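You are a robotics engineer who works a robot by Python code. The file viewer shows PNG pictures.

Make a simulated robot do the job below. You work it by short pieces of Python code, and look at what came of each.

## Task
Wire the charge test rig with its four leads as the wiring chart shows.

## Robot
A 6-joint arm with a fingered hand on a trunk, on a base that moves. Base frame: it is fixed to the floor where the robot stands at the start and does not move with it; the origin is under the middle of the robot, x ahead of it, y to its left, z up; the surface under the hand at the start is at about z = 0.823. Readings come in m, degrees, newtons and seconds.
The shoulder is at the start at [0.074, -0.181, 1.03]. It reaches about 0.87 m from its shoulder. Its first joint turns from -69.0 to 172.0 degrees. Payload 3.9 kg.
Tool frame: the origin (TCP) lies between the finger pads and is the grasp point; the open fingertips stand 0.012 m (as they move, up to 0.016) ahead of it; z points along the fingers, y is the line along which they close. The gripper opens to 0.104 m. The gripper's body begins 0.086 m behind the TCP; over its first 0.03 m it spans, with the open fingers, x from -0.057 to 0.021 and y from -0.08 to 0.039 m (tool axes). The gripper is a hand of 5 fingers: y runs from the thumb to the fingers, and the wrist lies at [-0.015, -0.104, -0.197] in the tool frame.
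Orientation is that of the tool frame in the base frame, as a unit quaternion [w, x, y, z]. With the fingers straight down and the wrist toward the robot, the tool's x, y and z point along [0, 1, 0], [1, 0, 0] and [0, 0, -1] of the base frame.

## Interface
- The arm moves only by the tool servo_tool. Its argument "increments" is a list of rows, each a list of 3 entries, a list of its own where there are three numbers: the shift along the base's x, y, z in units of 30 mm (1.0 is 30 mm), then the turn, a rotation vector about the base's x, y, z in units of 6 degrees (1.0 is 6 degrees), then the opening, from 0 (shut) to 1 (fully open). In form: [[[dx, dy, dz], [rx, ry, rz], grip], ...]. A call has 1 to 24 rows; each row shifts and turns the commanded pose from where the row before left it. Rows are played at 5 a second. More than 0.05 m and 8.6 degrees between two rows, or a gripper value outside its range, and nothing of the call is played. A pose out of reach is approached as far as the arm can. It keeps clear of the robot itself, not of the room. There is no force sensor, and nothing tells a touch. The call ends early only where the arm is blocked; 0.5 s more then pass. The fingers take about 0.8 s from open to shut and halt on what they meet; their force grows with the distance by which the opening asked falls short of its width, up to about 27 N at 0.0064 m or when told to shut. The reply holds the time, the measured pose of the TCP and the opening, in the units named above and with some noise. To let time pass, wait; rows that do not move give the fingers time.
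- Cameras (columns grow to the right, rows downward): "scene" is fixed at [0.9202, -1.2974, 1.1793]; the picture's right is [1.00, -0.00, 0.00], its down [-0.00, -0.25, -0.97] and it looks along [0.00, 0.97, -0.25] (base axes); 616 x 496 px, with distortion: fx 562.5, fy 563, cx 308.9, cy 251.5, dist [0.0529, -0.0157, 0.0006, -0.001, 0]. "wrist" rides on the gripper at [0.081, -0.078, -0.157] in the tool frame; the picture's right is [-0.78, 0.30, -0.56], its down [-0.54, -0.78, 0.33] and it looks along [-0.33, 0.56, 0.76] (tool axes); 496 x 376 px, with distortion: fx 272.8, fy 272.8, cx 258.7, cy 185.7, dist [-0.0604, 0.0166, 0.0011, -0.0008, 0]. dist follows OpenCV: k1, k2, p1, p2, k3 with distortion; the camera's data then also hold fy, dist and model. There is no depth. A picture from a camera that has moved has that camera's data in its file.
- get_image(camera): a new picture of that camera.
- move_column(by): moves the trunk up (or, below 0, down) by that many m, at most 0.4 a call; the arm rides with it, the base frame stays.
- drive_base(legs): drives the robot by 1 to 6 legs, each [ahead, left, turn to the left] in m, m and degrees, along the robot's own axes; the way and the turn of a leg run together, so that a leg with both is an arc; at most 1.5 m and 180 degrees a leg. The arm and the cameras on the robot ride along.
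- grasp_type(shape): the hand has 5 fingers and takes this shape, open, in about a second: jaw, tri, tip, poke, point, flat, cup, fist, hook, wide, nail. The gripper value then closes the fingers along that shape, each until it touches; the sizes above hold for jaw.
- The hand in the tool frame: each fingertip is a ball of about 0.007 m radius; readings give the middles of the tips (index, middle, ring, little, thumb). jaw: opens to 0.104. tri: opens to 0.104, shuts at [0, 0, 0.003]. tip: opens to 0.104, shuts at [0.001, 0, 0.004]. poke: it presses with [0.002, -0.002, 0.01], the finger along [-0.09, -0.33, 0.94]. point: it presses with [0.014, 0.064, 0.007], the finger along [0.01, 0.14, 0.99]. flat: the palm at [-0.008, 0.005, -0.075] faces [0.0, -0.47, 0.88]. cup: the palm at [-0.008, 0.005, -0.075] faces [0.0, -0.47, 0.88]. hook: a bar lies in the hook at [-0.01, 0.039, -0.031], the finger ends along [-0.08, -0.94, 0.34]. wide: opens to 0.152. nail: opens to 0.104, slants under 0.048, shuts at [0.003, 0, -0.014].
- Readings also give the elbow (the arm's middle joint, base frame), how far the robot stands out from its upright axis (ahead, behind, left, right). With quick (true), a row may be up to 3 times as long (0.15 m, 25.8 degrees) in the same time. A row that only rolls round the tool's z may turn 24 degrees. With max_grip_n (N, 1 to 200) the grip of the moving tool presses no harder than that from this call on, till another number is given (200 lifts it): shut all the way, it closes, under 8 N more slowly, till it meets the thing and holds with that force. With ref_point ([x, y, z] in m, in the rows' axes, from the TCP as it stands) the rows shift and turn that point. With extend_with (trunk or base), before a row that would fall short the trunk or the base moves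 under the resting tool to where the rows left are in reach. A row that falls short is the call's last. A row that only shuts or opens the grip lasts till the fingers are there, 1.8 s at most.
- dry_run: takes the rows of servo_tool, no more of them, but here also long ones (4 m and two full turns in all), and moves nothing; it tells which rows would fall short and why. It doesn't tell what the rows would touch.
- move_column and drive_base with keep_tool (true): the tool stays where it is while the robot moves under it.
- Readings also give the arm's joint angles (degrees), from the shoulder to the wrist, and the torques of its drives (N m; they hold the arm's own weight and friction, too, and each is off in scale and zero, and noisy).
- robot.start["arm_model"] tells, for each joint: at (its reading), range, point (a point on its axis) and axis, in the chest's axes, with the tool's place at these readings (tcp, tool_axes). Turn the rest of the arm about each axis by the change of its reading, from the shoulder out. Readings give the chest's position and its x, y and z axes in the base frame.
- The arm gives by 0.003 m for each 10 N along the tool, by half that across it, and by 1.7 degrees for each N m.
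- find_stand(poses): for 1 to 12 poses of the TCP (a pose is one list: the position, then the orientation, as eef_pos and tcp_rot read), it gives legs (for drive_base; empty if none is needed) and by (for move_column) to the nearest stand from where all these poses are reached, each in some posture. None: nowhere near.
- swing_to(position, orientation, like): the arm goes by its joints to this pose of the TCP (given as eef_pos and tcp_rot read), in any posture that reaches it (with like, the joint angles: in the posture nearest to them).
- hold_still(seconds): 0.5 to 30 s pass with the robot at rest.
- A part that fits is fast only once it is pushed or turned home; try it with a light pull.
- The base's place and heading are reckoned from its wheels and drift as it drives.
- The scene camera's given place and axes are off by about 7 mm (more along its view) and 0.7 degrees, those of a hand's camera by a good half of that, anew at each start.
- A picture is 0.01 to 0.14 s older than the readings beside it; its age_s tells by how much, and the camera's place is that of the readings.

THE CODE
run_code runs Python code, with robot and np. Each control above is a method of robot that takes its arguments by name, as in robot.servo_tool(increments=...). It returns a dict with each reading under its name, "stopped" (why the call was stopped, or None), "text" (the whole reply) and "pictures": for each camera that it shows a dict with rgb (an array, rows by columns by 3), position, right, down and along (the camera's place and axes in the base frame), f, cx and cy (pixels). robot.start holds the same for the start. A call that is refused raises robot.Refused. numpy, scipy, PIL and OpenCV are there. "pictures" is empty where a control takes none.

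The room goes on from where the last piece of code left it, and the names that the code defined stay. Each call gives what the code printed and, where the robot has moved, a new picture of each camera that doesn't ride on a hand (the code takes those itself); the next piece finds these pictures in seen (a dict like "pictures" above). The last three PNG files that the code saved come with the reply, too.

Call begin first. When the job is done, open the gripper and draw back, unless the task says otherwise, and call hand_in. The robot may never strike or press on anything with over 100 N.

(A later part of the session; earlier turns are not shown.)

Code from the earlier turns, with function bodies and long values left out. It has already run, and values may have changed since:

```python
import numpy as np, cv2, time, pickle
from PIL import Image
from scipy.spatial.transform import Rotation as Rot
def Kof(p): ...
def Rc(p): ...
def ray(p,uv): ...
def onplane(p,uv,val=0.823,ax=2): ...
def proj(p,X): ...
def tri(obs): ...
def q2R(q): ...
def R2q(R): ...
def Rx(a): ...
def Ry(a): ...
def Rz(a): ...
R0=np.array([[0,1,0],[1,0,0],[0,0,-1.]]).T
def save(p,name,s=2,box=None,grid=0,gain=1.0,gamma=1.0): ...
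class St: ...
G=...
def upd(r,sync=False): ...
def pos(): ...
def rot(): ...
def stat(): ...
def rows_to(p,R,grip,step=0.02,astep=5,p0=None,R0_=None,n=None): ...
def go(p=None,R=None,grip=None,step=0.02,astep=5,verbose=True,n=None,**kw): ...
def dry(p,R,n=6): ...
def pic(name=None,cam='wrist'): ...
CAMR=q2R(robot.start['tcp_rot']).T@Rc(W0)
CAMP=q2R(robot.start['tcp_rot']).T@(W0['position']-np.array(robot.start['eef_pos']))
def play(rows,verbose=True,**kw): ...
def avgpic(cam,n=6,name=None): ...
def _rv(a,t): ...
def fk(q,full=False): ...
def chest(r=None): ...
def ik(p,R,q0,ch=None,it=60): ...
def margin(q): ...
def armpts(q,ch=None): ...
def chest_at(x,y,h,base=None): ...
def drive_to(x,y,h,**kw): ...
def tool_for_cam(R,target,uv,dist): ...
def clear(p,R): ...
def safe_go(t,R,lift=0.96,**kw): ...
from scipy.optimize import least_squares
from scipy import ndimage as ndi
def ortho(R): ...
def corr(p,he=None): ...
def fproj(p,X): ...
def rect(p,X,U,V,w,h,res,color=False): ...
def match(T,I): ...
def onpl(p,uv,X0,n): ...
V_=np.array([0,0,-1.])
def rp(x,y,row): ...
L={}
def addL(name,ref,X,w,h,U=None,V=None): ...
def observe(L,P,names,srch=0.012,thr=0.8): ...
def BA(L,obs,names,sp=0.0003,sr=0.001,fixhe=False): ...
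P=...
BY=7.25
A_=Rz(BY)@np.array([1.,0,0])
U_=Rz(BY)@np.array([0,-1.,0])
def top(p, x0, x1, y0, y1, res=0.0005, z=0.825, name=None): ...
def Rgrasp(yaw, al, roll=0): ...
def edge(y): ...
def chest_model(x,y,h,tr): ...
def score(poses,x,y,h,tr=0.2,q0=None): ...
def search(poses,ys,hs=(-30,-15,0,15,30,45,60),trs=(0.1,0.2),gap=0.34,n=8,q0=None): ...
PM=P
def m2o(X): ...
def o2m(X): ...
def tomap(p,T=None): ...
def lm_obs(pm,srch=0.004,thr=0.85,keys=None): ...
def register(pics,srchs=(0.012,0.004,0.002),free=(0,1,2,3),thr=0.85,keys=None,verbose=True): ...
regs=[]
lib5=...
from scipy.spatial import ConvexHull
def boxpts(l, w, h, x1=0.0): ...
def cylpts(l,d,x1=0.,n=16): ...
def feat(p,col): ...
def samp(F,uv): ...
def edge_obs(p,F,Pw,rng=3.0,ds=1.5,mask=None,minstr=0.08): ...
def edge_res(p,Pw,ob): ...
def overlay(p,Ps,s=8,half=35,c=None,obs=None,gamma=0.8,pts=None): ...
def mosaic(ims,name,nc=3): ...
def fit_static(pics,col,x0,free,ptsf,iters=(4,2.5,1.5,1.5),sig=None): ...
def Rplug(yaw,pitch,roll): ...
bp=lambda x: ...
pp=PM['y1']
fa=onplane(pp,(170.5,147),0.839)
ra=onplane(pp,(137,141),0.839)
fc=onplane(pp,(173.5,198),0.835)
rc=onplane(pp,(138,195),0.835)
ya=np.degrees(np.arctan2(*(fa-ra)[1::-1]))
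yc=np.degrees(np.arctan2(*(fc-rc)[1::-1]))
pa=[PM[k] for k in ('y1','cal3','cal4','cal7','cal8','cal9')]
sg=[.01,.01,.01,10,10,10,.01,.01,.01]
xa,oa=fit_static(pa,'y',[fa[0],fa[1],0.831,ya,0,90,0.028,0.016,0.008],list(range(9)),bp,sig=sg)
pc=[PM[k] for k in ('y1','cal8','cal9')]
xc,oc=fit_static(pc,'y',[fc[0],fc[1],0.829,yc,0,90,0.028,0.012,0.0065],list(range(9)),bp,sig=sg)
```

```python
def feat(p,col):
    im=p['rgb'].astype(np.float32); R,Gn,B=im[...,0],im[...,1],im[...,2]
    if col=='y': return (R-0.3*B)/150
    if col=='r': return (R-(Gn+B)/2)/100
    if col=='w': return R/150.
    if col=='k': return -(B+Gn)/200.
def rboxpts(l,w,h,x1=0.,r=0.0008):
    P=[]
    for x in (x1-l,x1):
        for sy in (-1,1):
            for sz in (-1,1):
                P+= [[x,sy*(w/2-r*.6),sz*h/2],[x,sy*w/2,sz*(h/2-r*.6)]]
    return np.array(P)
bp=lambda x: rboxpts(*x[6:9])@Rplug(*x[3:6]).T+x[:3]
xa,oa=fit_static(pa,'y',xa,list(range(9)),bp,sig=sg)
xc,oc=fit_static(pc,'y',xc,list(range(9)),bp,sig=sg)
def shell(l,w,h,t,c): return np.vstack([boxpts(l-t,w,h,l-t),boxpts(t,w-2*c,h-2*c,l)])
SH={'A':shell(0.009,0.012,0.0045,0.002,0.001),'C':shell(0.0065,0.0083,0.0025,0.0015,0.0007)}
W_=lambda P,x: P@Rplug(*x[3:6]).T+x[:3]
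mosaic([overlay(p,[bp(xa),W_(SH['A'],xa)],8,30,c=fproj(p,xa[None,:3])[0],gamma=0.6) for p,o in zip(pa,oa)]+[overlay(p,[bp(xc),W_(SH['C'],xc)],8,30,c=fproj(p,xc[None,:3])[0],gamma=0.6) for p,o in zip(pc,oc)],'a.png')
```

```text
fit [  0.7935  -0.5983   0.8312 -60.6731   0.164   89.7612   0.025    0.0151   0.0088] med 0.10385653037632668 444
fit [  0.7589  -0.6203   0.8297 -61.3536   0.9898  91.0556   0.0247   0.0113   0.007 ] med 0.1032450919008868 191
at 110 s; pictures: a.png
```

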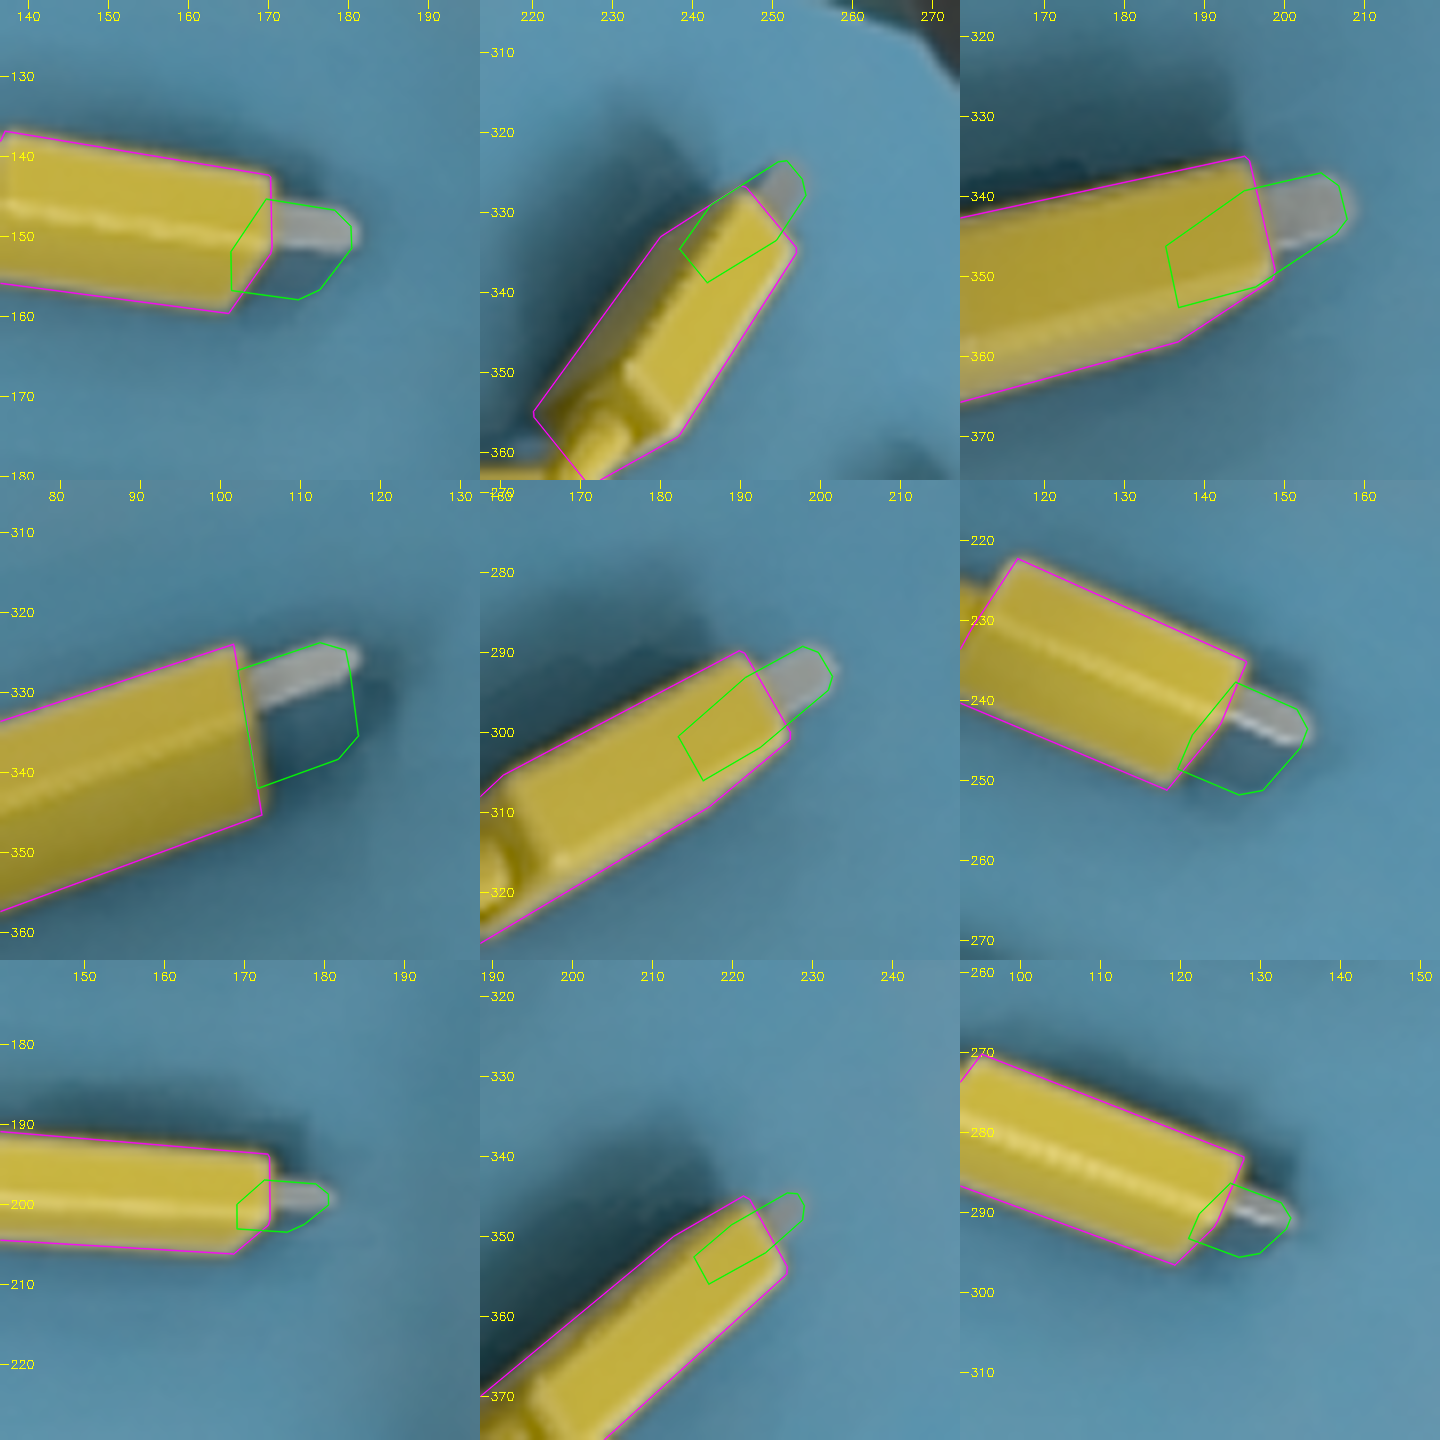

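```python
DIM={'A':(0.025,0.0152,0.0086),'C':(0.0247,0.0113,0.007)}
SH={'A':shell(0.0095,0.012,0.0045,0.002,0.001),'C':shell(0.007,0.0083,0.0025,0.0015,0.0007)}
BODY={k:rboxpts(*v) for k,v in DIM.items()}
def chk(p,R):
    q,e=ik(p,R,G.r['joint angles']); print(np.round(p,3),np.round(q).astype(int).tolist(),round(e,4),'elbow',armpts(q)[2]); return q,e
fa=m2o(xa[:3]); ya=xa[3]+0.5; ca=fa-0.0125*Rz(ya)[:,0]
for yw in (120,150,165,180):
    chk([ca[0],ca[1],0.837],Rgrasp(yw,0)); chk([ca[0]+.02,ca[1]-.03,0.845],Rgrasp(yw,0,40)); chk([ca[0]+.02,ca[1]-.03,0.845],Rgrasp(yw,0,-40))
print(Rgrasp(180,0,40))
go([0.80,-0.61,0.93],Rgrasp(100,0),grip=0.25)
go([ca[0],ca[1],0.875],Rgrasp(ya+180,0))
p=avgpic('wrist',3); pc_=corr(p)
x,o=fit_static([pc_],'y',np.r_[fa,ya,0,90,DIM['A']],[0,1,3],bp,sig=sg); print(fa,ya)
mosaic([overlay(pc_,[bp(x)],6,70,obs=o[0])],'a.png')
```

```text
[ 0.793 -0.592  0.837] [9, 28, 0, 105, 35, -74, -8] 0.0001 elbow [ 0.4082 -0.6973  0.958 ]
[ 0.813 -0.622  0.845] [43, 14, 0, 61, 10, -105, -23] 0.0001 elbow [ 0.5533 -0.5845  1.0242]
[ 0.813 -0.622  0.845] [-11, 44, 0, 103, 77, -12, -35] 0.0001 elbow [ 0.339  -0.792   1.0048]
[ 0.793 -0.592  0.837] [16, 33, 0, 96, 58, -81, -40] 0.0 elbow [ 0.4436 -0.7149  0.9825]
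[ 0.813 -0.622  0.845] [41, 12, 0, 65, 7, -107, -51] 0.0 elbow [ 0.5429 -0.5732  1.0124]
[ 0.813 -0.622  0.845] [9, 48, 0, 74, 124, -57, -86] 0.0001 elbow [ 0.4239 -0.7869  1.0278]
[ 0.793 -0.592  0.837] [21, 32, 0, 89, 64, -89, -56] 0.0 elbow [ 0.4678 -0.7053  0.9912]
[ 0.813 -0.622  0.845] [39, 11, 0, 69, 6, -107, -65] 0.0 elbow [ 0.5344 -0.5701  1.004 ]
[ 0.813 -0.622  0.845] [26, 42, 0, 53, 115, -83, -93] 0.0 elbow [ 0.4869 -0.7472  1.0344]
[ 0.793 -0.592  0.837] [28, 30, 0, 81, 65, -99, -71] 0.0001 elbow [ 0.4942 -0.6873  1.0002]
[ 0.813 -0.622  0.845] [37, 10, 0, 73, 6, -108, -80] 0.0001 elbow [ 0.5246 -0.5691  0.9951]
[ 0.813 -0.622  0.845] [64, 34, 0, 2, 83, -109, -120] 0.0348 elbow [ 0.6008 -0.6803  1.1446]
[[-1.     -0.     -0.    ]
 [-0.      0.766  -0.6428]
 [ 0.     -0.6428 -0.766 ]]
t 112.1 pos [ 0.7996 -0.6095  0.9306] err mm [-0.4  0.5  0.6] deg [ 0.  -0.  -0.1] w 0.0266 q [13.8, 29.4, 0.0, 116.1, 23.5, -88.9, 16.1] stop None
t 113.3 pos [ 0.7945 -0.593   0.8743] err mm [ 1.2 -0.5 -0.7] deg [-0.2  0.1  0.1] w 0.0266 q [10.3, 30.3, 0.0, 110.5, 35.9, -79.2, -3.8] stop None
fit [  0.7993  -0.6034   0.8319 -60.1218   0.      90.       0.025    0.0152   0.0086] med 0.10112477678468867 62
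[ 0.7995 -0.6033  0.8319] -60.17309600174992
at 113 s; pictures: scene, a.png
```

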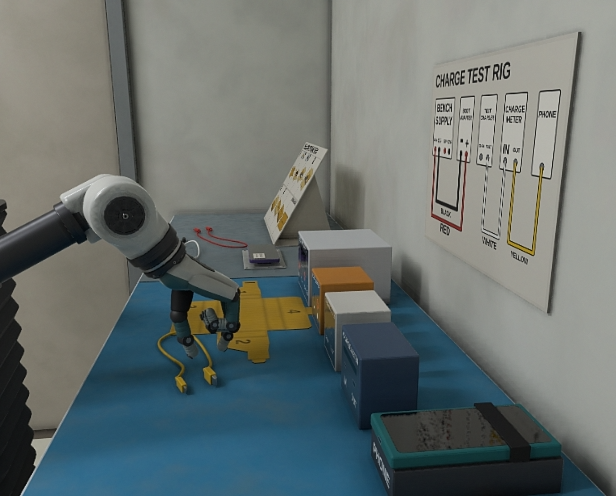

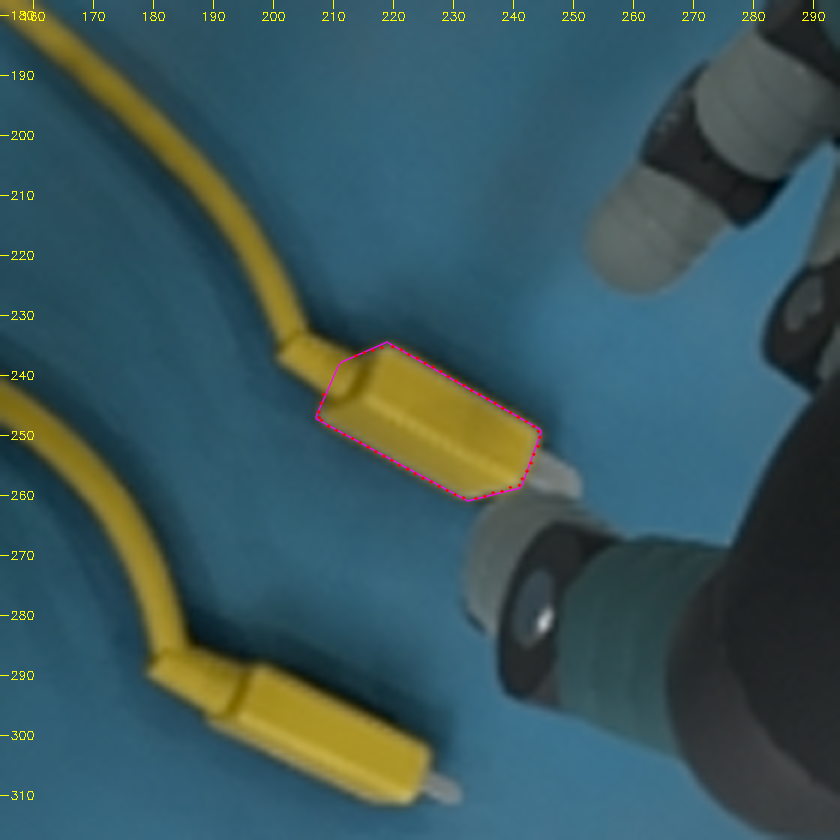

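```python
def meas(n=4):
    rs=[upd(robot.hold_still(seconds=0.5)) for i in range(n)]
    m=dict(p=np.mean([r['eef_pos'] for r in rs],0),R=ortho(np.mean([q2R(r['tcp_rot']) for r in rs],0)),tips=np.mean([r['fingertips'] for r in rs],0),tq=np.mean([r['joint torques'] for r in rs],0),w=np.mean([r['grip_width'] for r in rs]),rs=rs)
    G.m=m; return m
m=meas(6); print(np.std([r['eef_pos'] for r in m['rs']],0)*1e3,np.std([r['joint torques'] for r in m['rs']],0),np.std([r['fingertips'] for r in m['rs']],0)[[0,4]]*1e3)
def fine(p,R,n=2,tol=0.0003,step=0.01,**kw):
    p=np.array(p,float)
    go(p-(pos()-G.cp),R,verbose=False,step=step,**kw)
    for i in range(n):
        m=meas(2); e=p-m['p']; er=Rot.from_matrix(R@m['R'].T).as_rotvec(degrees=True)
        if G.bad or (np.linalg.norm(e)<tol and np.linalg.norm(er)<0.4): break
        go(G.cp+e,Rot.from_rotvec(er,degrees=True).as_matrix()@G.cR,verbose=False)
    else: m=meas(2)
    print('fine err mm',np.round((m['p']-p)*1e3,2),'deg',np.round(Rot.from_matrix(m['R']@R.T).as_rotvec(degrees=True),2),'cmd off',np.round((G.cp-m['p'])*1e3,1),'q',G.r['joint angles'])
ca=x[:3]-0.0125*Rz(x[3])[:,0]
fine([ca[0],ca[1],0.85],Rgrasp(x[3]+180,0))
fine([ca[0],ca[1],0.8368],Rgrasp(x[3]+180,0))
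p1=pic()
go(grip=0.0,max_grip_n=10); print(G.r['fingertips'])
p2=pic()
mosaic([save(p,None,6,(200,190,310,300)) for p in (p1,p2)],'a.png')
```

```text
[0.     0.     0.0471] [0.085  0.0956 0.017  0.0674 0.016  0.0134 0.0149] [[0. 0. 0.]
 [0. 0. 0.]]
fine err mm [ 0.67  1.47 -1.3 ] deg [-0.36  0.07  0.22] cmd off [-1.   0.1  0.3] q [9.1, 27.9, 0.0, 107.8, 34.0, -76.2, -6.4]
fine err mm [-0.28 -0.48  0.3 ] deg [-0.1   0.06 -0.14] cmd off [-0.9  0.3 -1. ] q [8.1, 27.6, 0.0, 106.6, 33.7, -74.1, -7.0]
t 128.6 pos [ 0.7927 -0.5931  0.837 ] err mm [ 0.8 -0.3  0.9] deg [-0.1  0.1  0. ] w 0.0061 q [8.1, 27.6, 0.0, 106.6, 33.7, -74.1, -7.0] stop None
[[0.0011, 0.008, 0.0032], [-0.0075, -0.0033, -0.0529], [-0.025, -0.0076, -0.0612], [-0.0366, -0.008, -0.0675], [-0.0006, -0.0103, 0.0026]]
at 129 s; pictures: scene, a.png
```

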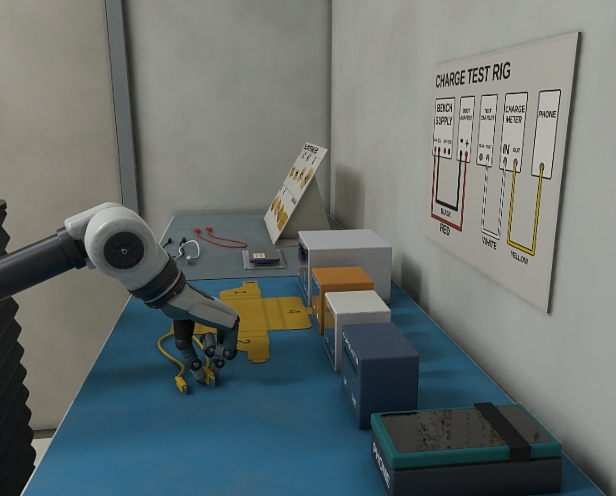

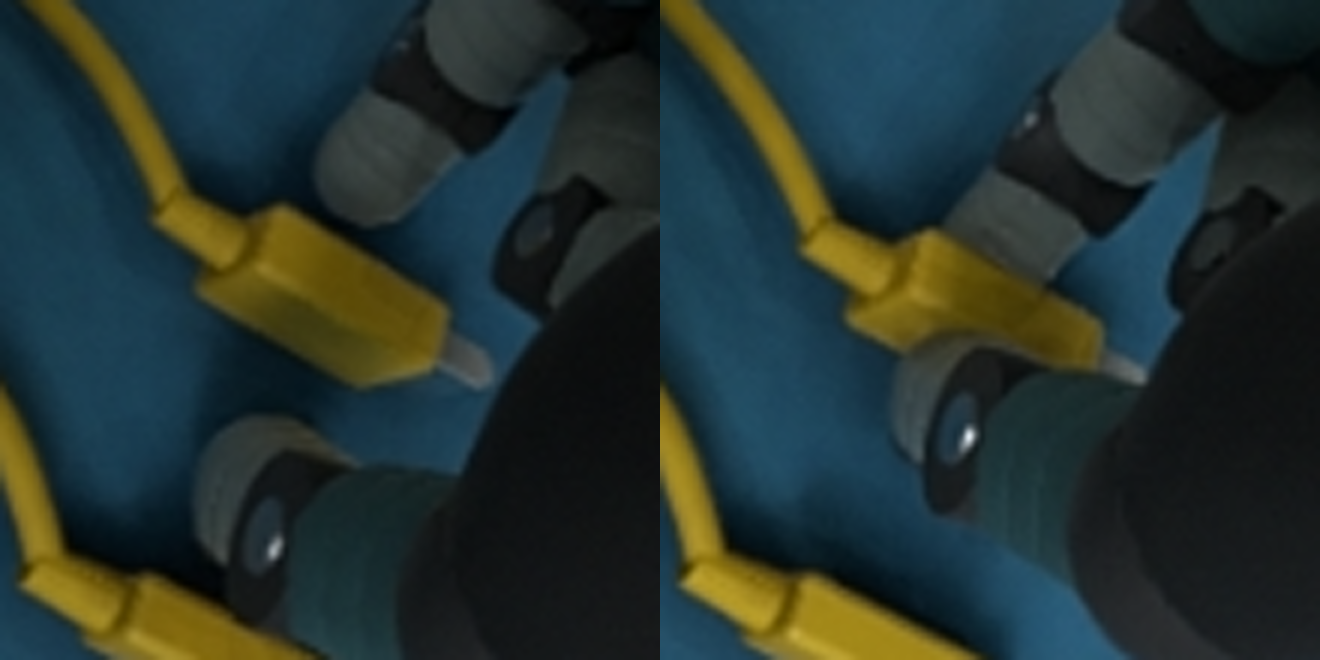

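```python
go(G.cp+[0,0,0.02],step=0.008)
go([0.815,-0.62,0.857],Rgrasp(178,0,0),step=0.008,astep=4)
go([0.815,-0.62,0.85],Rgrasp(178,0,40),step=0.008,astep=4)
go([0.815,-0.62,0.8405],step=0.004)
p1=pic(); s1=pic(cam='scene')
yt=G.cR[:,1]
for g in (0.12,0.18,0.24):
    go(G.cp-yt*(0.0035 if g==0.12 else 0.003),grip=g,verbose=False)
p2=pic(); s2=pic(cam='scene')
go(G.cp+np.array([yt[0],yt[1],0])*0.018+[0,0,0.002],step=0.004)
p3=pic(); s3=pic(cam='scene')
go(G.cp+[0,0,0.04],step=0.01)
mosaic([save(p,None,5,(200,190,310,300)) for p in (p1,p2,p3)]+[save(p,None,5,(170,310,280,420)) for p in (s1,s2,s3)],'a.png')
```

```text
t 129.6 pos [ 0.7919 -0.5921  0.8558] err mm [ 0.   0.7 -0.3] deg [-0.2 -0.   0. ] w 0.0057 q [8.9, 29.0, 0.0, 109.1, 34.6, -76.6, -5.1] stop None
t 133.8 pos [ 0.8127 -0.6197  0.8589] err mm [-2.3  0.3  1.9] deg [-0.2  0.1  0.3] w 0.0057 q [31.3, 33.1, 0.0, 78.2, 66.9, -100.0, -70.9] stop None
t 136.2 pos [ 0.8142 -0.6193  0.8503] err mm [-0.8  0.7  0.3] deg [0.1 0.2 0.1] w 0.0057 q [36.9, 9.9, 0.0, 74.4, 5.5, -110.4, -77.5] stop None
t 137.2 pos [ 0.8137 -0.6193  0.8416] err mm [-1.3  0.7  1.1] deg [ 0.1  0.2 -0. ] w 0.0045 q [36.3, 9.8, 0.0, 73.4, 5.3, -108.8, -77.5] stop None
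t 140.6 pos [ 0.8133 -0.6139  0.8501] err mm [-1.9 -0.4  1.5] deg [ 0.1  0.2 -0. ] w 0.0241 q [36.8, 9.0, 0.0, 74.3, 4.7, -110.2, -77.2] stop None
MSG ['out of reach, approached as far as the arm can: row 4 (row 4: joint 5 at its end (1 is at the shoulder); short by 0.005 m and 0.0 degrees)']
t 141.8 pos [ 0.8148 -0.614   0.8869] err mm [-0.4 -0.5 -1.7] deg [ 0.1  0.2 -0. ] w 0.0241 q [39.0, 9.4, 0.0, 77.4, 5.0, -115.5, -77.2] stop None
at 142 s; pictures: scene, a.png
```

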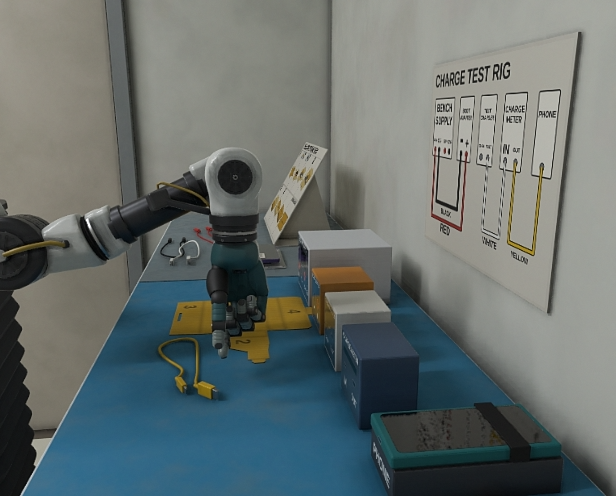

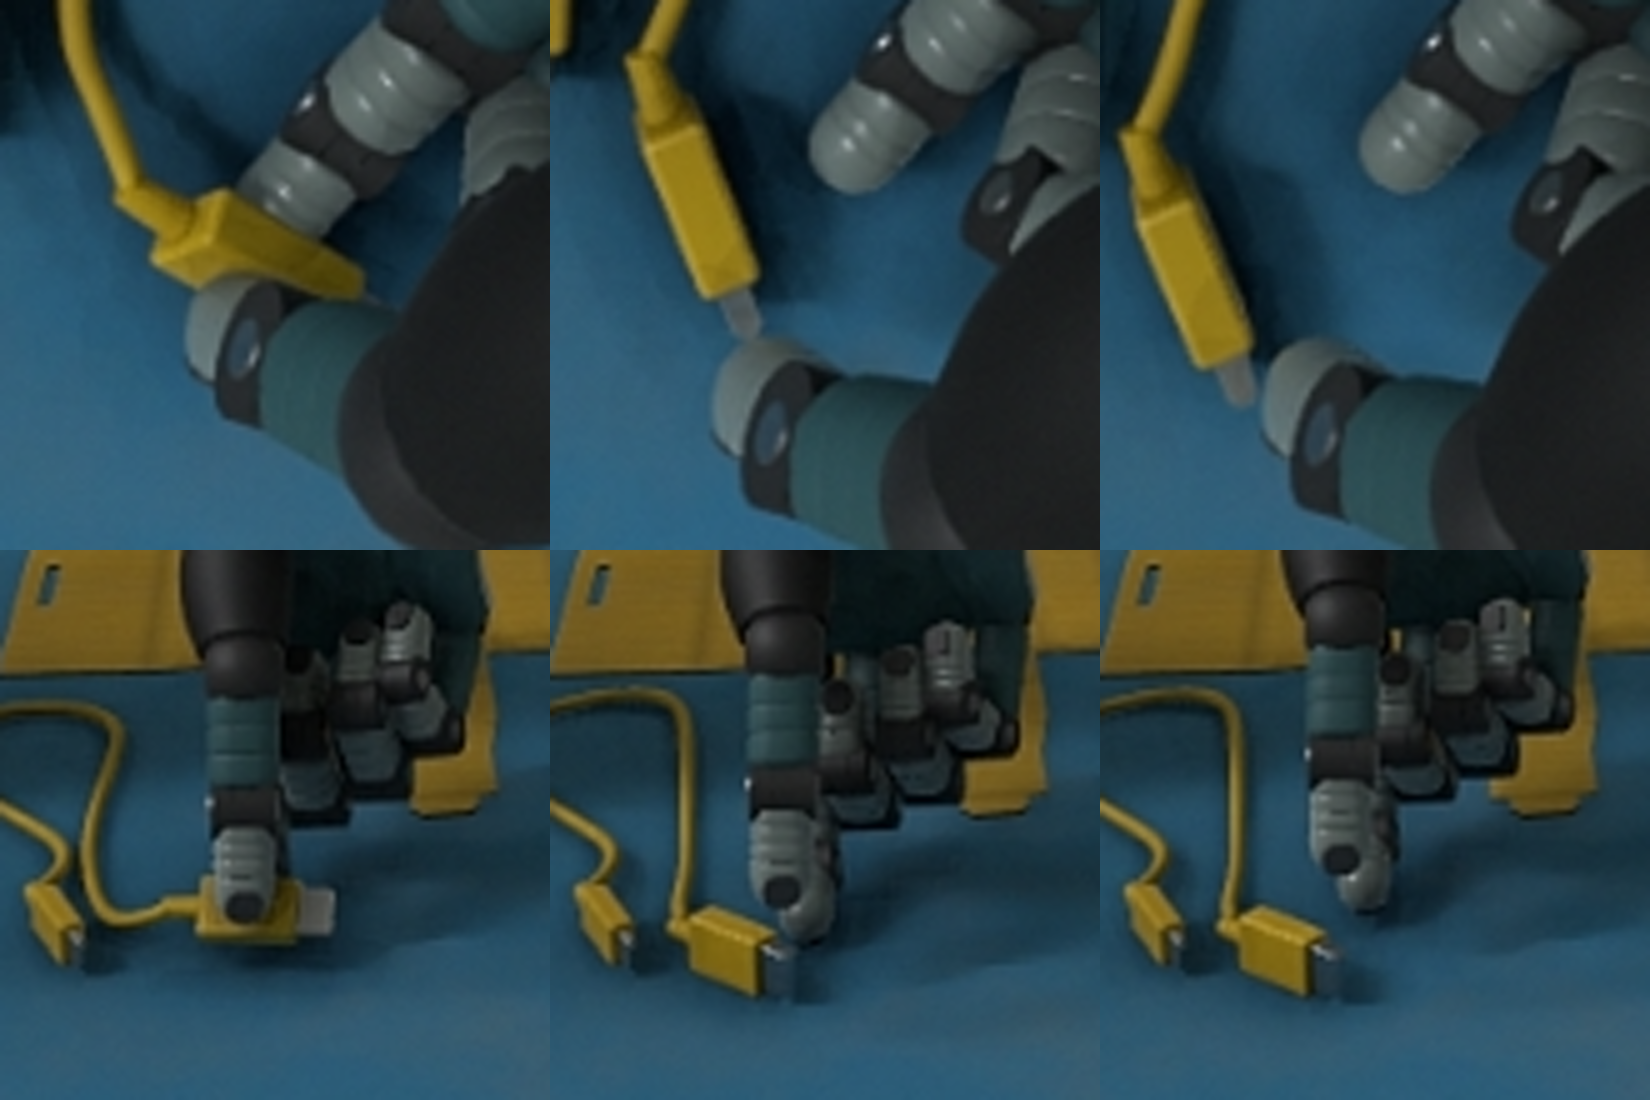

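```python
upd(G.r,True)
def ik_all(p,R,ch):
    sols=[]
    for q0 in ([30,15,0,70,-60,-60,100],[30,15,0,70,120,60,-80],[30,30,0,70,-60,60,100],[30,30,0,70,60,-60,-60],[30,30,0,70,0,-60,0],[30,30,0,70,-120,40,-100],[30,30,0,70,0,40,140],[30,30,0,70,60,-60,140],[30,30,0,70,-120,-40,-100]):
        q,e=ik(p,R,q0,ch,40)
        if e<1e-3 and not any(np.abs(q-s).max()<3 for s in sols): sols.append(q)
    return sols
for y,h in ((-0.5,15),(-0.6,15),(-0.6,30),(-0.7,15),(-0.7,30),(-0.7,45),(-0.8,30),(-0.5,40)):
    ch=chest_model(edge(y)-0.34,y,h,0.2); print('stand',y,h)
    for roll in (0,45,90):
        print('  roll',roll,[np.round(q).astype(int).tolist() for q in ik_all([0.96,-0.69,0.868],Rgrasp(BY,30,roll),ch)])
    print('  phone',[np.round(q).astype(int).tolist() for q in ik_all([0.975,-0.81,0.868],Rgrasp(BY,30,90),ch)])
```

```text
stand -0.5 15
  roll 0 [[35, 2, 0, 64, -40, -76, 110], [34, 15, 0, 78, 154, 85, -81]]
  roll 45 [[34, 19, 0, 74, 20, -83, 113], [35, 32, 0, 62, -147, 76, -77]]
  roll 90 [[41, 31, 0, 47, 76, -77, 101], [48, 33, 0, 12, -100, 74, -109]]
  phone []
stand -0.6 15
  roll 0 [[37, -9, 0, 58, -51, -78, 116], [36, 1, 0, 77, 141, 87, -79]]
  roll 45 [[35, 6, 0, 77, 7, -86, 116], [35, 21, 0, 70, -158, 81, -69]]
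  roll 90 [[33, 22, 0, 66, 67, -73, 115], [36, 26, 0, 40, -103, 69, -90]]
  phone [[45, 32, 0, 39, 76, -78, 96], [65, 31, 0, 5, 70, -75, 78]]
stand -0.6 30
  roll 0 [[27, 7, 0, 75, -39, -88, 118], [26, 22, 0, 88, 156, 98, -71]]
  roll 45 [[18, 29, 0, 93, 24, -86, 133], [20, 44, 0, 79, -140, 76, -55]]
  roll 90 [[11, 46, 0, 80, 87, -57, 123], [14, 44, 0, 54, -81, 59, -85]]
  phone [[15, 55, 0, 59, 105, -65, 103], [21, 50, 0, 30, -72, 71, -103]]
stand -0.7 15
  roll 0 [[43, -19, 0, 46, -60, -79, 126], [40, -11, 0, 68, 129, 87, -73]]
  roll 45 [[37, -7, 0, 73, -6, -84, 120]]
  roll 90 [[32, 10, 0, 73, 53, -72, 122], [34, 17, 0, 49, -113, 64, -80]]
  phone [[34, 25, 0, 64, 69, -74, 113], [37, 28, 0, 36, -102, 70, -92]]
stand -0.7 30
  roll 0 [[34, -5, 0, 64, -50, -88, 123], [33, 6, 0, 83, 141, 98, -71]]
  roll 45 [[25, 12, 0, 89, 7, -90, 132], [26, 30, 0, 83, -156, 84, -52]]
  roll 90 [[14, 32, 0, 87, 67, -60, 135], [17, 35, 0, 62, -96, 56, -72]]
  phone [[10, 48, 0, 78, 91, -57, 120], [14, 45, 0, 51, -78, 61, -88]]
stand -0.7 45
  roll 0 [[23, 12, 0, 80, -35, -99, 127], [22, 29, 0, 92, 160, 109, -59]]
  roll 45 [[4, 40, 0, 104, 27, -84, 156], [6, 57, 0, 89, -135, 73, -32]]
  roll 90 [[-15, 62, 0, 97, 90, -27, 144], [-11, 55, 0, 73, -63, 36, -76]]
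  phone [[-30, 81, 0, 76, 161, -32, 86], [-27, 65, 0, 66, -27, 39, -104]]
stand -0.8 30
  roll 0 [[43, -14, 0, 46, -56, -88, 134], [41, -6, 0, 69, 129, 96, -65]]
  roll 45 [[32, -3, 0, 80, -8, -87, 132]]
  roll 90 [[20, 16, 0, 87, 49, -63, 138], [22, 24, 0, 65, -112, 55, -64]]
  phone [[13, 35, 0, 87, 71, -59, 133], [16, 37, 0, 61, -93, 56, -75]]
stand -0.5 40
  roll 0 [[7, 37, 0, 90, -9, -93, 130]]
  roll 45 [[-25, 84, 0, 74, -91, 39, -53]]
  roll 90 [[-13, 72, 0, 65, 139, -48, 93], [-9, 60, 0, 46, -43, 59, -104]]
  phone []
at 142 s; pictures: none, as the robot has not moved
```

```python
go([0.815,-0.63,0.90],Rgrasp(140,0,0),astep=5)
go([0.79,-0.64,0.89],Rgrasp(100,0,0),astep=5)
p=avgpic('wrist',2,'yy2'); pc_=corr(p)
top(pc_,0.70,0.86,-0.70,-0.45,res=0.00025,z=0.832,name='a.png')
go([0.85,-0.70,0.92],Rz(-20)@Ry(-25)@R0)
def pnp(p,T=None,srch=0.003,keys=None,sp=0.003,sr=0.003,thr=0.85):
    pm=tomap(corr(p),T); ob=lm_obs(pm,srch,thr,keys)
    if not ob: return pm,ob,np.zeros(6)
    X=np.array([L[o[0]]['X'] for o in ob]); uv=np.array([o[1] for o in ob])
    f=lambda x: np.r_[((fproj(corr(pm,x),X)-uv)/0.08).ravel(),x[:3]/sp,x[3:]/sr]
    s=least_squares(f,np.zeros(6),loss='soft_l1',x_scale=0.001)
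    return corr(pm,s.x),ob,s.x
def tool_from_cam(pm):
    # tool pose that goes with a corrected camera pose
    Rn=Rc(pm)@Rot.from_rotvec(G.he[3:]).as_matrix().T; c=pm['position']-Rn@G.he[:3]; Rt=Rn@ortho(CAMR).T
    return c-Rt@CAMP,Rt
log=[]
for d in [(0,0,0),(1,0,0),(1,0,0),(1,0,0),(0,1,0),(0,1,0),(0,1,0),(0,0,1),(0,0,1),(0,0,1),(-1,0,0),(-1,0,0),(0,-1,0),(0,-1,0),(0,0,-1),(0,0,-1),(0,0,0),(0,0,0)]:
    go(G.cp+np.array(d)*0.0005,verbose=False); p=avgpic('wrist',2); pm,ob,dx=pnp(p); tp,tR=tool_from_cam(pm)
    log.append(np.r_[G.cp,pos(),m2o(tp),p['position']])
log=np.array(log); print(np.round((log-np.r_[log[0,:3],log[0,:3],log[0,:3],log[0,9:]])*1e3,2))
```

```text
t 144.6 pos [ 0.8142 -0.6293  0.898 ] err mm [-0.8  0.7 -2. ] deg [-0.2  0.1  0. ] w 0.0241 q [17.1, 41.4, 0.0, 101.0, 60.1, -80.2, -25.6] stop None
t 147.2 pos [ 0.79   -0.6386  0.8867] err mm [-0.   1.4 -3.3] deg [-0.1  0.1 -0.2] w 0.0241 q [5.7, 35.3, 0.0, 113.9, 26.8, -78.0, 18.1] stop None
t 149.3 pos [ 0.8494 -0.6994  0.918 ] err mm [-0.6  0.6 -2. ] deg [-0.2  0.2 -0.2] w 0.0241 q [4.8, 27.2, 0.0, 105.5, -14.6, -60.6, 47.3] stop None
[[ 0.    0.    0.   -0.7   0.5  -2.    0.25 -1.35 -1.28  0.    0.    0.  ]
 [ 0.5   0.    0.    0.1  -0.3  -2.8   0.34 -0.92 -1.1   1.6   1.6   1.1 ]
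 [ 1.    0.    0.    0.1  -0.3  -2.9   0.83 -0.92 -1.07  1.7   1.6   1.  ]
 [ 1.5   0.    0.    0.1  -0.2  -2.9   0.82 -0.9  -1.05  1.7   1.6   1.1 ]
 [ 1.5   0.5   0.    0.    1.6  -1.1   0.58 -0.52 -1.11  0.    1.6   1.3 ]
 [ 1.5   1.    0.    1.5   2.3  -1.4   0.94  0.06 -0.46  1.9   1.7   1.3 ]
 [ 1.5   1.5   0.    1.4   2.3  -1.5   1.15  0.26 -0.31  2.    1.7   1.2 ]
 [ 1.5   1.5   0.5   1.4   2.3  -1.6   1.17  0.23 -0.38  1.9   1.7   1.2 ]
 [ 1.5   1.5   1.    1.4   2.3  -1.6   1.14  0.26 -0.42  1.9   1.8   1.2 ]
 [ 1.5   1.5   1.5   1.6   2.5  -0.2   1.43  0.16  0.07  1.9   1.1   3.2 ]
 [ 1.    1.5   1.5   0.9   1.9   0.1   0.43  0.56  0.4   0.7   1.6   2.9 ]
 [ 0.5   1.5   1.5   1.    1.9   0.1   1.11  0.28  0.98  0.8   1.6   2.9 ]
 [ 0.5   1.    1.5   1.    1.9   0.2   1.08  0.29  1.05  0.8   1.6   2.9 ]
 [ 0.5   0.5   1.5   0.2   0.1  -1.1   0.77 -0.54  0.2   1.5   1.3   2.1 ]
 [ 0.5   0.5   1.    0.7   0.3  -1.    1.62 -0.51  0.5   2.    1.5   2.3 ]
 [ 0.5   0.5   0.5   0.9   0.2  -1.6   1.09 -0.5  -0.19  1.7   0.8   1.7 ]
 [ 0.5   0.5   0.5   0.9   0.2  -1.6   0.82 -1.13  0.04  1.6   0.8   1.7 ]
 [ 0.5   0.5   0.5   0.9   0.2  -1.5   0.86 -1.11  0.15  1.6   0.8   1.8 ]]
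at 157 s; pictures: scene, a.png
```

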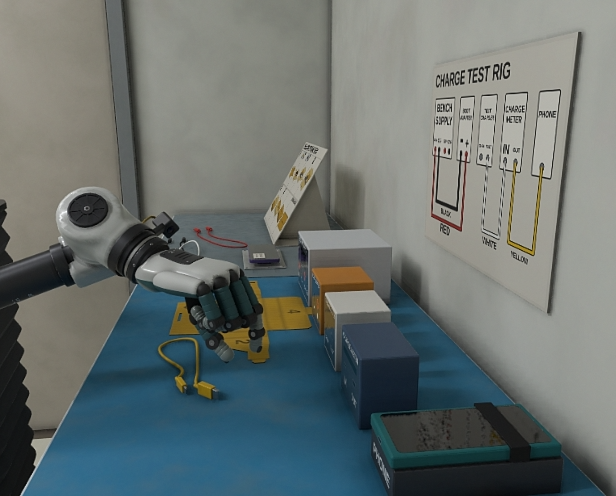

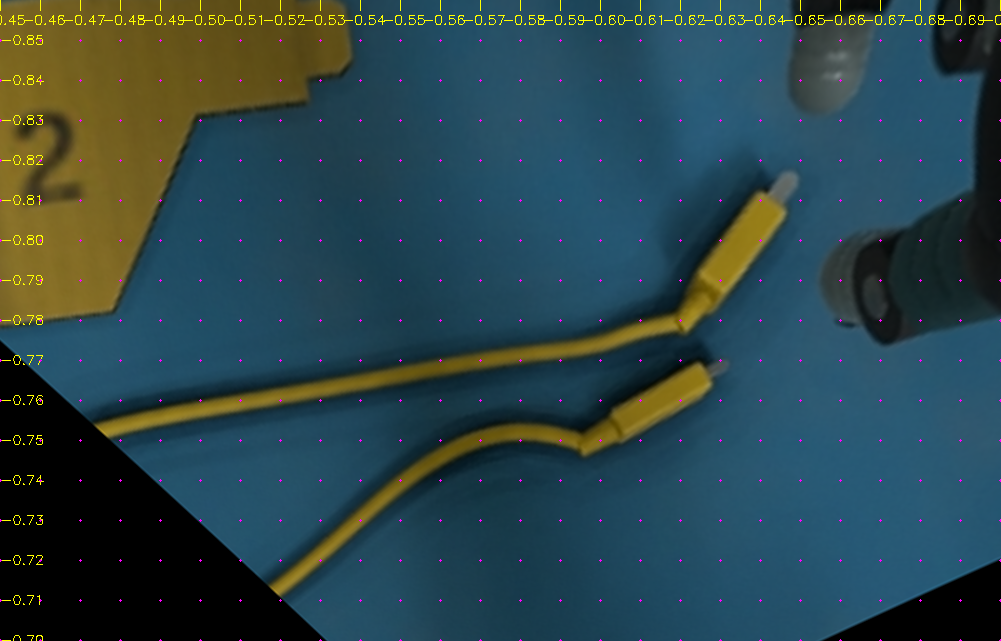

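```python
x,o=fit_static([pc_],'y',np.r_[0.8085,-0.6435,0.8315,-36,0,90,DIM['A']],[0,1,3],bp,sig=sg)
XA=x.copy(); ca=x[:3]-0.014*Rz(x[3])[:,0]
so=m2o(L['sOUT']['X']); print(so)
ps=[(ca+[0,0,0.003],Rgrasp(x[3],35)),([0.86,-0.66,0.89],Rgrasp(BY,35,0)),([0.88,-0.69,0.89],Rgrasp(BY,35,45)),(so-0.045*A_,Rgrasp(BY,35,88)),(so-0.012*A_,Rgrasp(BY,35,88))]
search(ps,np.arange(-0.6,-0.3,0.05),hs=(10,15,20,25,30,35),trs=(0.15,0.2,0.25),q0=[16,-7,0,85,-53,-98,129]);
```

```text
fit [  0.8062  -0.641    0.8315 -37.7673   0.      90.       0.025    0.0152   0.0086] med 0.16330420477362162 58
[ 0.9841 -0.6901  0.8684]
(8.3, 0.271, -0.5, 25, 0.25, [[20, -5, 0, 63, -49, -107, 162], [8, 5, 0, 91, -41, -82, 119], [-1, 37, 0, 101, 28, -74, 139], [16, 43, 0, 60, 89, -61, 107], [30, 39, 0, 42, 84, -65, 98]])
(8.1, 0.271, -0.5, 15, 0.2, [[26, -15, 0, 66, -61, -107, 153], [18, -7, 0, 93, -48, -81, 106], [17, 23, 0, 102, 21, -89, 126], [28, 34, 0, 67, 76, -71, 114], [38, 31, 0, 53, 72, -72, 108]])
(5.8, 0.264, -0.45, 15, 0.2, [[25, -9, 0, 70, -56, -106, 149], [16, 1, 0, 95, -40, -82, 106], [15, 32, 0, 100, 30, -84, 126], [33, 38, 0, 56, 80, -74, 106], [50, 33, 0, 31, 73, -75, 94]])
(5.5, 0.264, -0.45, 20, 0.2, [[22, -4, 0, 75, -52, -109, 150], [13, 8, 0, 99, -35, -86, 110], [5, 45, 0, 104, 38, -77, 137], [24, 45, 0, 61, 89, -69, 108], [38, 41, 0, 44, 82, -73, 101]])
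(5.4, 0.277, -0.55, 25, 0.25, [[24, -10, 0, 57, -52, -107, 167], [10, -3, 0, 87, -49, -82, 120], [3, 27, 0, 102, 19, -80, 136], [13, 38, 0, 69, 82, -58, 115], [24, 35, 0, 56, 79, -61, 109]])
(5.0, 0.271, -0.5, 20, 0.2, [[24, -10, 0, 71, -57, -110, 153], [15, -1, 0, 97, -44, -86, 109], [9, 34, 0, 107, 28, -85, 135], [20, 42, 0, 72, 84, -65, 117], [30, 38, 0, 59, 79, -69, 111]])
(4.9, 0.277, -0.55, 20, 0.25, [[27, -14, 0, 51, -55, -104, 167], [13, -8, 0, 83, -53, -78, 118], [10, 18, 0, 98, 14, -82, 128], [21, 32, 0, 64, 75, -63, 112], [32, 29, 0, 48, 73, -64, 105]])
(4.9, 0.271, -0.5, 30, 0.25, [[17, -1, 0, 68, -44, -110, 163], [4, 11, 0, 95, -36, -86, 123], [-12, 49, 0, 105, 33, -66, 150], [6, 50, 0, 64, 99, -54, 107], [19, 46, 0, 50, 93, -61, 102]])
at 157 s; pictures: none, as the robot has not moved
```

```python
XAm=np.r_[o2m(XA[:3]),XA[3]-np.degrees(np.arctan2(G.T[0][1,0],G.T[0][0,0])),XA[4:]]
go([0.83,-0.62,0.93],Rz(-30)@Ry(-25)@R0)
drive_to(0.273,-0.5,15)
regs=[]
for t,R in (([0.84,-0.70,0.92],Rz(-30)@Ry(-25)@R0),([0.84,-0.66,0.91],Rgrasp(30,30))):
    go(t,R); regs.append(avgpic('wrist',2))
register(regs,srchs=(0.008,0.003))
def Tyaw(): return np.degrees(np.arctan2(G.T[0][1,0],G.T[0][0,0]))
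fa=m2o(XAm[:3]); ya=XAm[3]+Tyaw(); ca=fa-0.014*Rz(ya)[:,0]
chk(ca+[0,0,0.03],Rgrasp(ya,32,-3)); chk(ca+[0,0,0.005],Rgrasp(ya,32,-3))
dry(ca+[0,0,0.025],Rgrasp(ya,32,-3),12)
```

```text
t 158.3 pos [ 0.8311 -0.6192  0.9283] err mm [ 1.1  0.8 -1.7] deg [ 0.2  0.3 -0.2] w 0.0241 q [11.4, 4.5, 0.0, 105.7, -37.8, -69.6, 44.0] stop None
base [0.269, -0.5009, 14.6] None []
t 160.0 pos [ 0.8562 -0.7226  0.9268] err mm [0. 0. 0.] deg [0. 0. 0.] w 0.0241 q [11.4, 4.5, 0.0, 105.7, -38.1, -69.5, 43.9] stop None
t 161.0 pos [ 0.8381 -0.7001  0.9219] err mm [-1.9 -0.1  1.9] deg [-0.1  0.3 -0.1] w 0.0241 q [9.4, -0.9, 0.0, 107.2, -42.9, -68.2, 43.0] stop None
t 163.4 pos [ 0.8383 -0.6608  0.9118] err mm [-1.7 -0.8  1.8] deg [-0.1  0.2 -0.3] w 0.0241 q [13.0, -1.7, 0.0, 108.8, -30.5, -82.7, 78.3] stop None
[['sIN', 'sOUT', 'tIN', 'tOUT', 'tCHA', 'tMET', 'sPH', 'tPH'], ['sFAST', 'tFAST', 'sIN', 'sOUT', 'tIN', 'tOUT', 'tCHA', 'tMET', 'sPH', 'tPH']] dx mm [-0.2634  2.0123 -0.8737] yaw -0.34289628761970387 rms px 0.2620472886513853
[['sIN', 'sOUT', 'tIN', 'tOUT', 'tCHA', 'tMET', 'sPH', 'tPH'], ['sFAST', 'tFAST', 'sIN', 'sOUT', 'tIN', 'tOUT', 'tCHA', 'tMET', 'sPH', 'tPH']] dx mm [-0.0046  0.0004 -0.0025] yaw -0.003437600124623786 rms px 0.26357659372270703
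[ 0.795 -0.629  0.861] [29, -15, 0, 66, -61, -112, 147] 0.0 elbow [ 0.4785 -0.5418  0.9748]
[ 0.795 -0.629  0.836] [29, -14, 0, 62, -60, -109, 151] 0.0 elbow [ 0.477  -0.5447  0.9727]
would fall short: row 4, 5, 6, 7, 8, 9, 10, 11, 12 (row 4: the arm would meet the robot's body; short by 0.006 m and 6.0 degrees; the last pose is in reach with the trunk moved by 0.05 m; with extend_with the robot looks for a place from which the rows are in reach)
fingertips at the last pose, as now bent (base frame): [[0.784, -0.646, 0.855], [0.772, -0.605, 0.892], [0.76, -0.592, 0.89], [0.75, -0.583, 0.891], [0.808, -0.615, 0.854]]
at 163 s; pictures: scene
```

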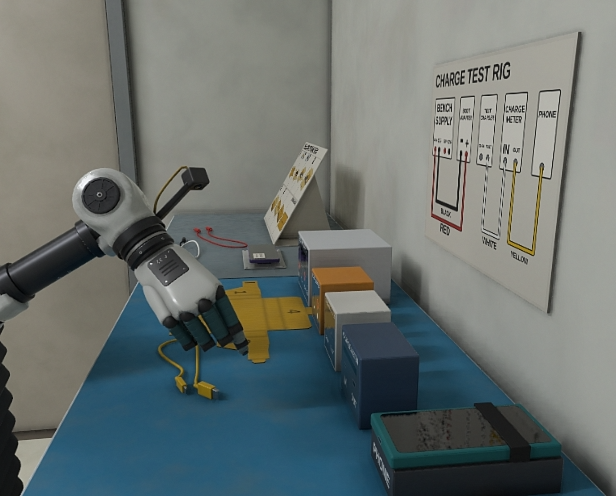

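```python
go([0.83,-0.66,0.92],Rgrasp(30,30))
drive_to(0.256,-0.37,12,keep_tool=True)
regs=[avgpic('wrist',2)]
register(regs,srchs=(0.008,0.003))
fa=m2o(XAm[:3]); ya=XAm[3]+Tyaw(); ca=fa-0.014*Rz(ya)[:,0]
chk(ca+[0,0,0.03],Rgrasp(ya,32,-3)); chk(ca+[0,0,0.005],Rgrasp(ya,32,-3))
dry(ca+[0,0,0.025],Rgrasp(ya,32,-3),12);
```

```text
t 164.2 pos [ 0.8294 -0.6605  0.9222] err mm [-0.6 -0.5  2.2] deg [-0.2  0.2 -0. ] w 0.0241 q [12.5, -2.4, 0.0, 111.7, -30.8, -84.7, 76.7] stop None
base [0.2566, -0.3709, 11.9] None []
t 168.0 pos [ 0.8298 -0.6617  0.9218] err mm [0. 0. 0.] deg [0. 0. 0.] w 0.0241 q [8.7, 24.4, 0.0, 111.3, -5.7, -82.9, 86.0] stop None
[['sFAST', 'tFAST', 'sIN', 'sOUT', 'tIN', 'tOUT', 'tCHA', 'tMET', 'sPH', 'tPH']] dx mm [ 0.7018 -2.2888 -0.4608] yaw 0.09919833821597722 rms px 0.10277108923855469
[['sFAST', 'tFAST', 'sIN', 'sOUT', 'tIN', 'tOUT', 'tCHA', 'tMET', 'sPH', 'tPH']] dx mm [ 0.0096  0.0013 -0.0101] yaw -0.00016934351535783865 rms px 0.10173360665475553
[ 0.796 -0.632  0.86 ] [27, -2, 0, 72, -52, -107, 139] 0.0 elbow [ 0.4729 -0.4979  0.9589]
[ 0.796 -0.632  0.835] [26, -2, 0, 68, -51, -105, 143] 0.0 elbow [ 0.4696 -0.4985  0.957 ]
every row is in reach
fingertips at the last pose, as now bent (base frame): [[0.785, -0.649, 0.852], [0.773, -0.608, 0.89], [0.761, -0.595, 0.888], [0.752, -0.586, 0.888], [0.809, -0.618, 0.851]]
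at 168 s; pictures: scene
```

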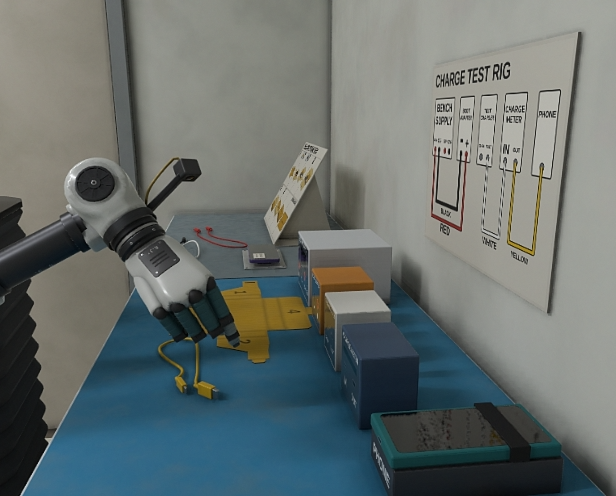

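```python
def toolcam(p):
    # picture with the camera expressed in the tool frame
    q=dict(p); q['position']=CAMP.copy(); q['right'],q['down'],q['along']=ortho(CAMR).T; return corr(q)
def thumb_mask(p,extra=0.0):
    pt=toolcam(p); t=np.array(p['tips'])[4]; m=np.zeros((376*4,496*4),np.uint8)
    chain=[(t,0.0082),(t+[0.001,-0.010,-0.019],0.0105),(t+[0.002,-0.02,-0.05],0.011)]
    for (a,ra),(b,rb) in zip(chain[:-1],chain[1:]):
        for s in np.linspace(0,1,12):
            c=a*(1-s)+b*s; r=ra*(1-s)+rb*s+extra; uv=fproj(pt,c[None])[0]
            cv2.circle(m,tuple(np.round((uv+.5)*4).astype(int).tolist()),int(4*(r/((c-pt['position'])@pt['along'])*272.8*1.03+1)),1,-1)
    return lambda x: m[int(np.clip((x[1]+.5)*4,0,376*4-1)),int(np.clip((x[0]+.5)*4,0,496*4-1))]>0
def fit_pose(views,col,body,t0,R0_,sp=(0.003,)*3,sr=(5,5,5),iters=(4,2.5,1.5,1.5),extra=None,quiet=False):
    # views: list of (picture, mask); pose prior about t0,R0_ (sp in the frame's axes, sr in the plug's axes)
    Fs=[ndi.spline_filter(feat(p,col),3) for p,m in views]; x=np.zeros(6)
    pose=lambda x:(t0+x[:3]*1e-3,R0_@Rot.from_rotvec(x[3:],degrees=True).as_matrix())
    def pts(x): t,R=pose(x); return body@R.T+t
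    for rg in iters:
        obs=[edge_obs(p,F,pts(x),rg,mask=m) for (p,m),F in zip(views,Fs)]
        def f(x):
            Pw=pts(x); r=np.concatenate([edge_res(p,Pw,o)/0.25 for (p,m),o in zip(views,obs)]); r=np.sign(r)*np.sqrt(np.log1p(r*r))
            return np.r_[r,x[:3]*1e-3/np.array(sp),x[3:]/np.array(sr),extra(*pose(x)) if extra else []]
        s=least_squares(f,x); x=s.x
    C=np.linalg.pinv(s.jac.T@s.jac)
    if not quiet: print('dx',np.round(x,2),'sd',np.round(np.sqrt(np.diag(C)),2),'n',[len(o) for o in obs],'med',np.round(np.median(np.abs(np.concatenate([edge_res(p,pts(x),o) for (p,m),o in zip(views,obs)]))),2))
    return pose(x)+(obs,)
def show(p,kind,t,R,obs=None,s=8,half=32,pts=None,gamma=0.7):
    return overlay(p,[BODY[kind]@R.T+t,SH[kind]@R.T+t],s,half,c=fproj(p,(t-0.006*R[:,0])[None])[0],obs=obs,gamma=gamma,pts=pts)
def ypr(R): return np.round(Rot.from_matrix(R).as_euler('ZYX',degrees=True),1)
go([ca[0],ca[1],0.875],Rgrasp(ya,32,-3),grip=0.19)
go([ca[0],ca[1],0.853])
p=avgpic('wrist',2); pc_=corr(p)
t,R,o=fit_pose([(pc_,thumb_mask(p))],'y',BODY['A'],fa,Rplug(ya,0,90),sp=(.004,.004,.0005),sr=(1,5,1))
print(t,ypr(R)); mosaic([show(pc_,'A',t,R,o[0],half=50)],'a.png')
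```

```text
t 171.8 pos [ 0.7946 -0.6337  0.875 ] err mm [-1.3 -1.8 -0. ] deg [0.1 0.2 0. ] w 0.0228 q [26.9, -1.7, 0.0, 75.6, -52.5, -109.8, 136.4] stop None
t 173.5 pos [ 0.7943 -0.6331  0.8542] err mm [-1.6 -1.2  1.2] deg [0.1 0.2 0. ] w 0.0228 q [26.2, -1.8, 0.0, 72.6, -51.5, -107.5, 139.5] stop None
dx [ 0.48 -1.43  0.07  0.08  0.86 -0.29] sd [0.12 0.26 0.5  0.97 0.51 0.72] n [34] med 0.1
[ 0.8074 -0.642   0.8302] [-37.2   0.3  90.1]
at 174 s; pictures: scene, a.png
```

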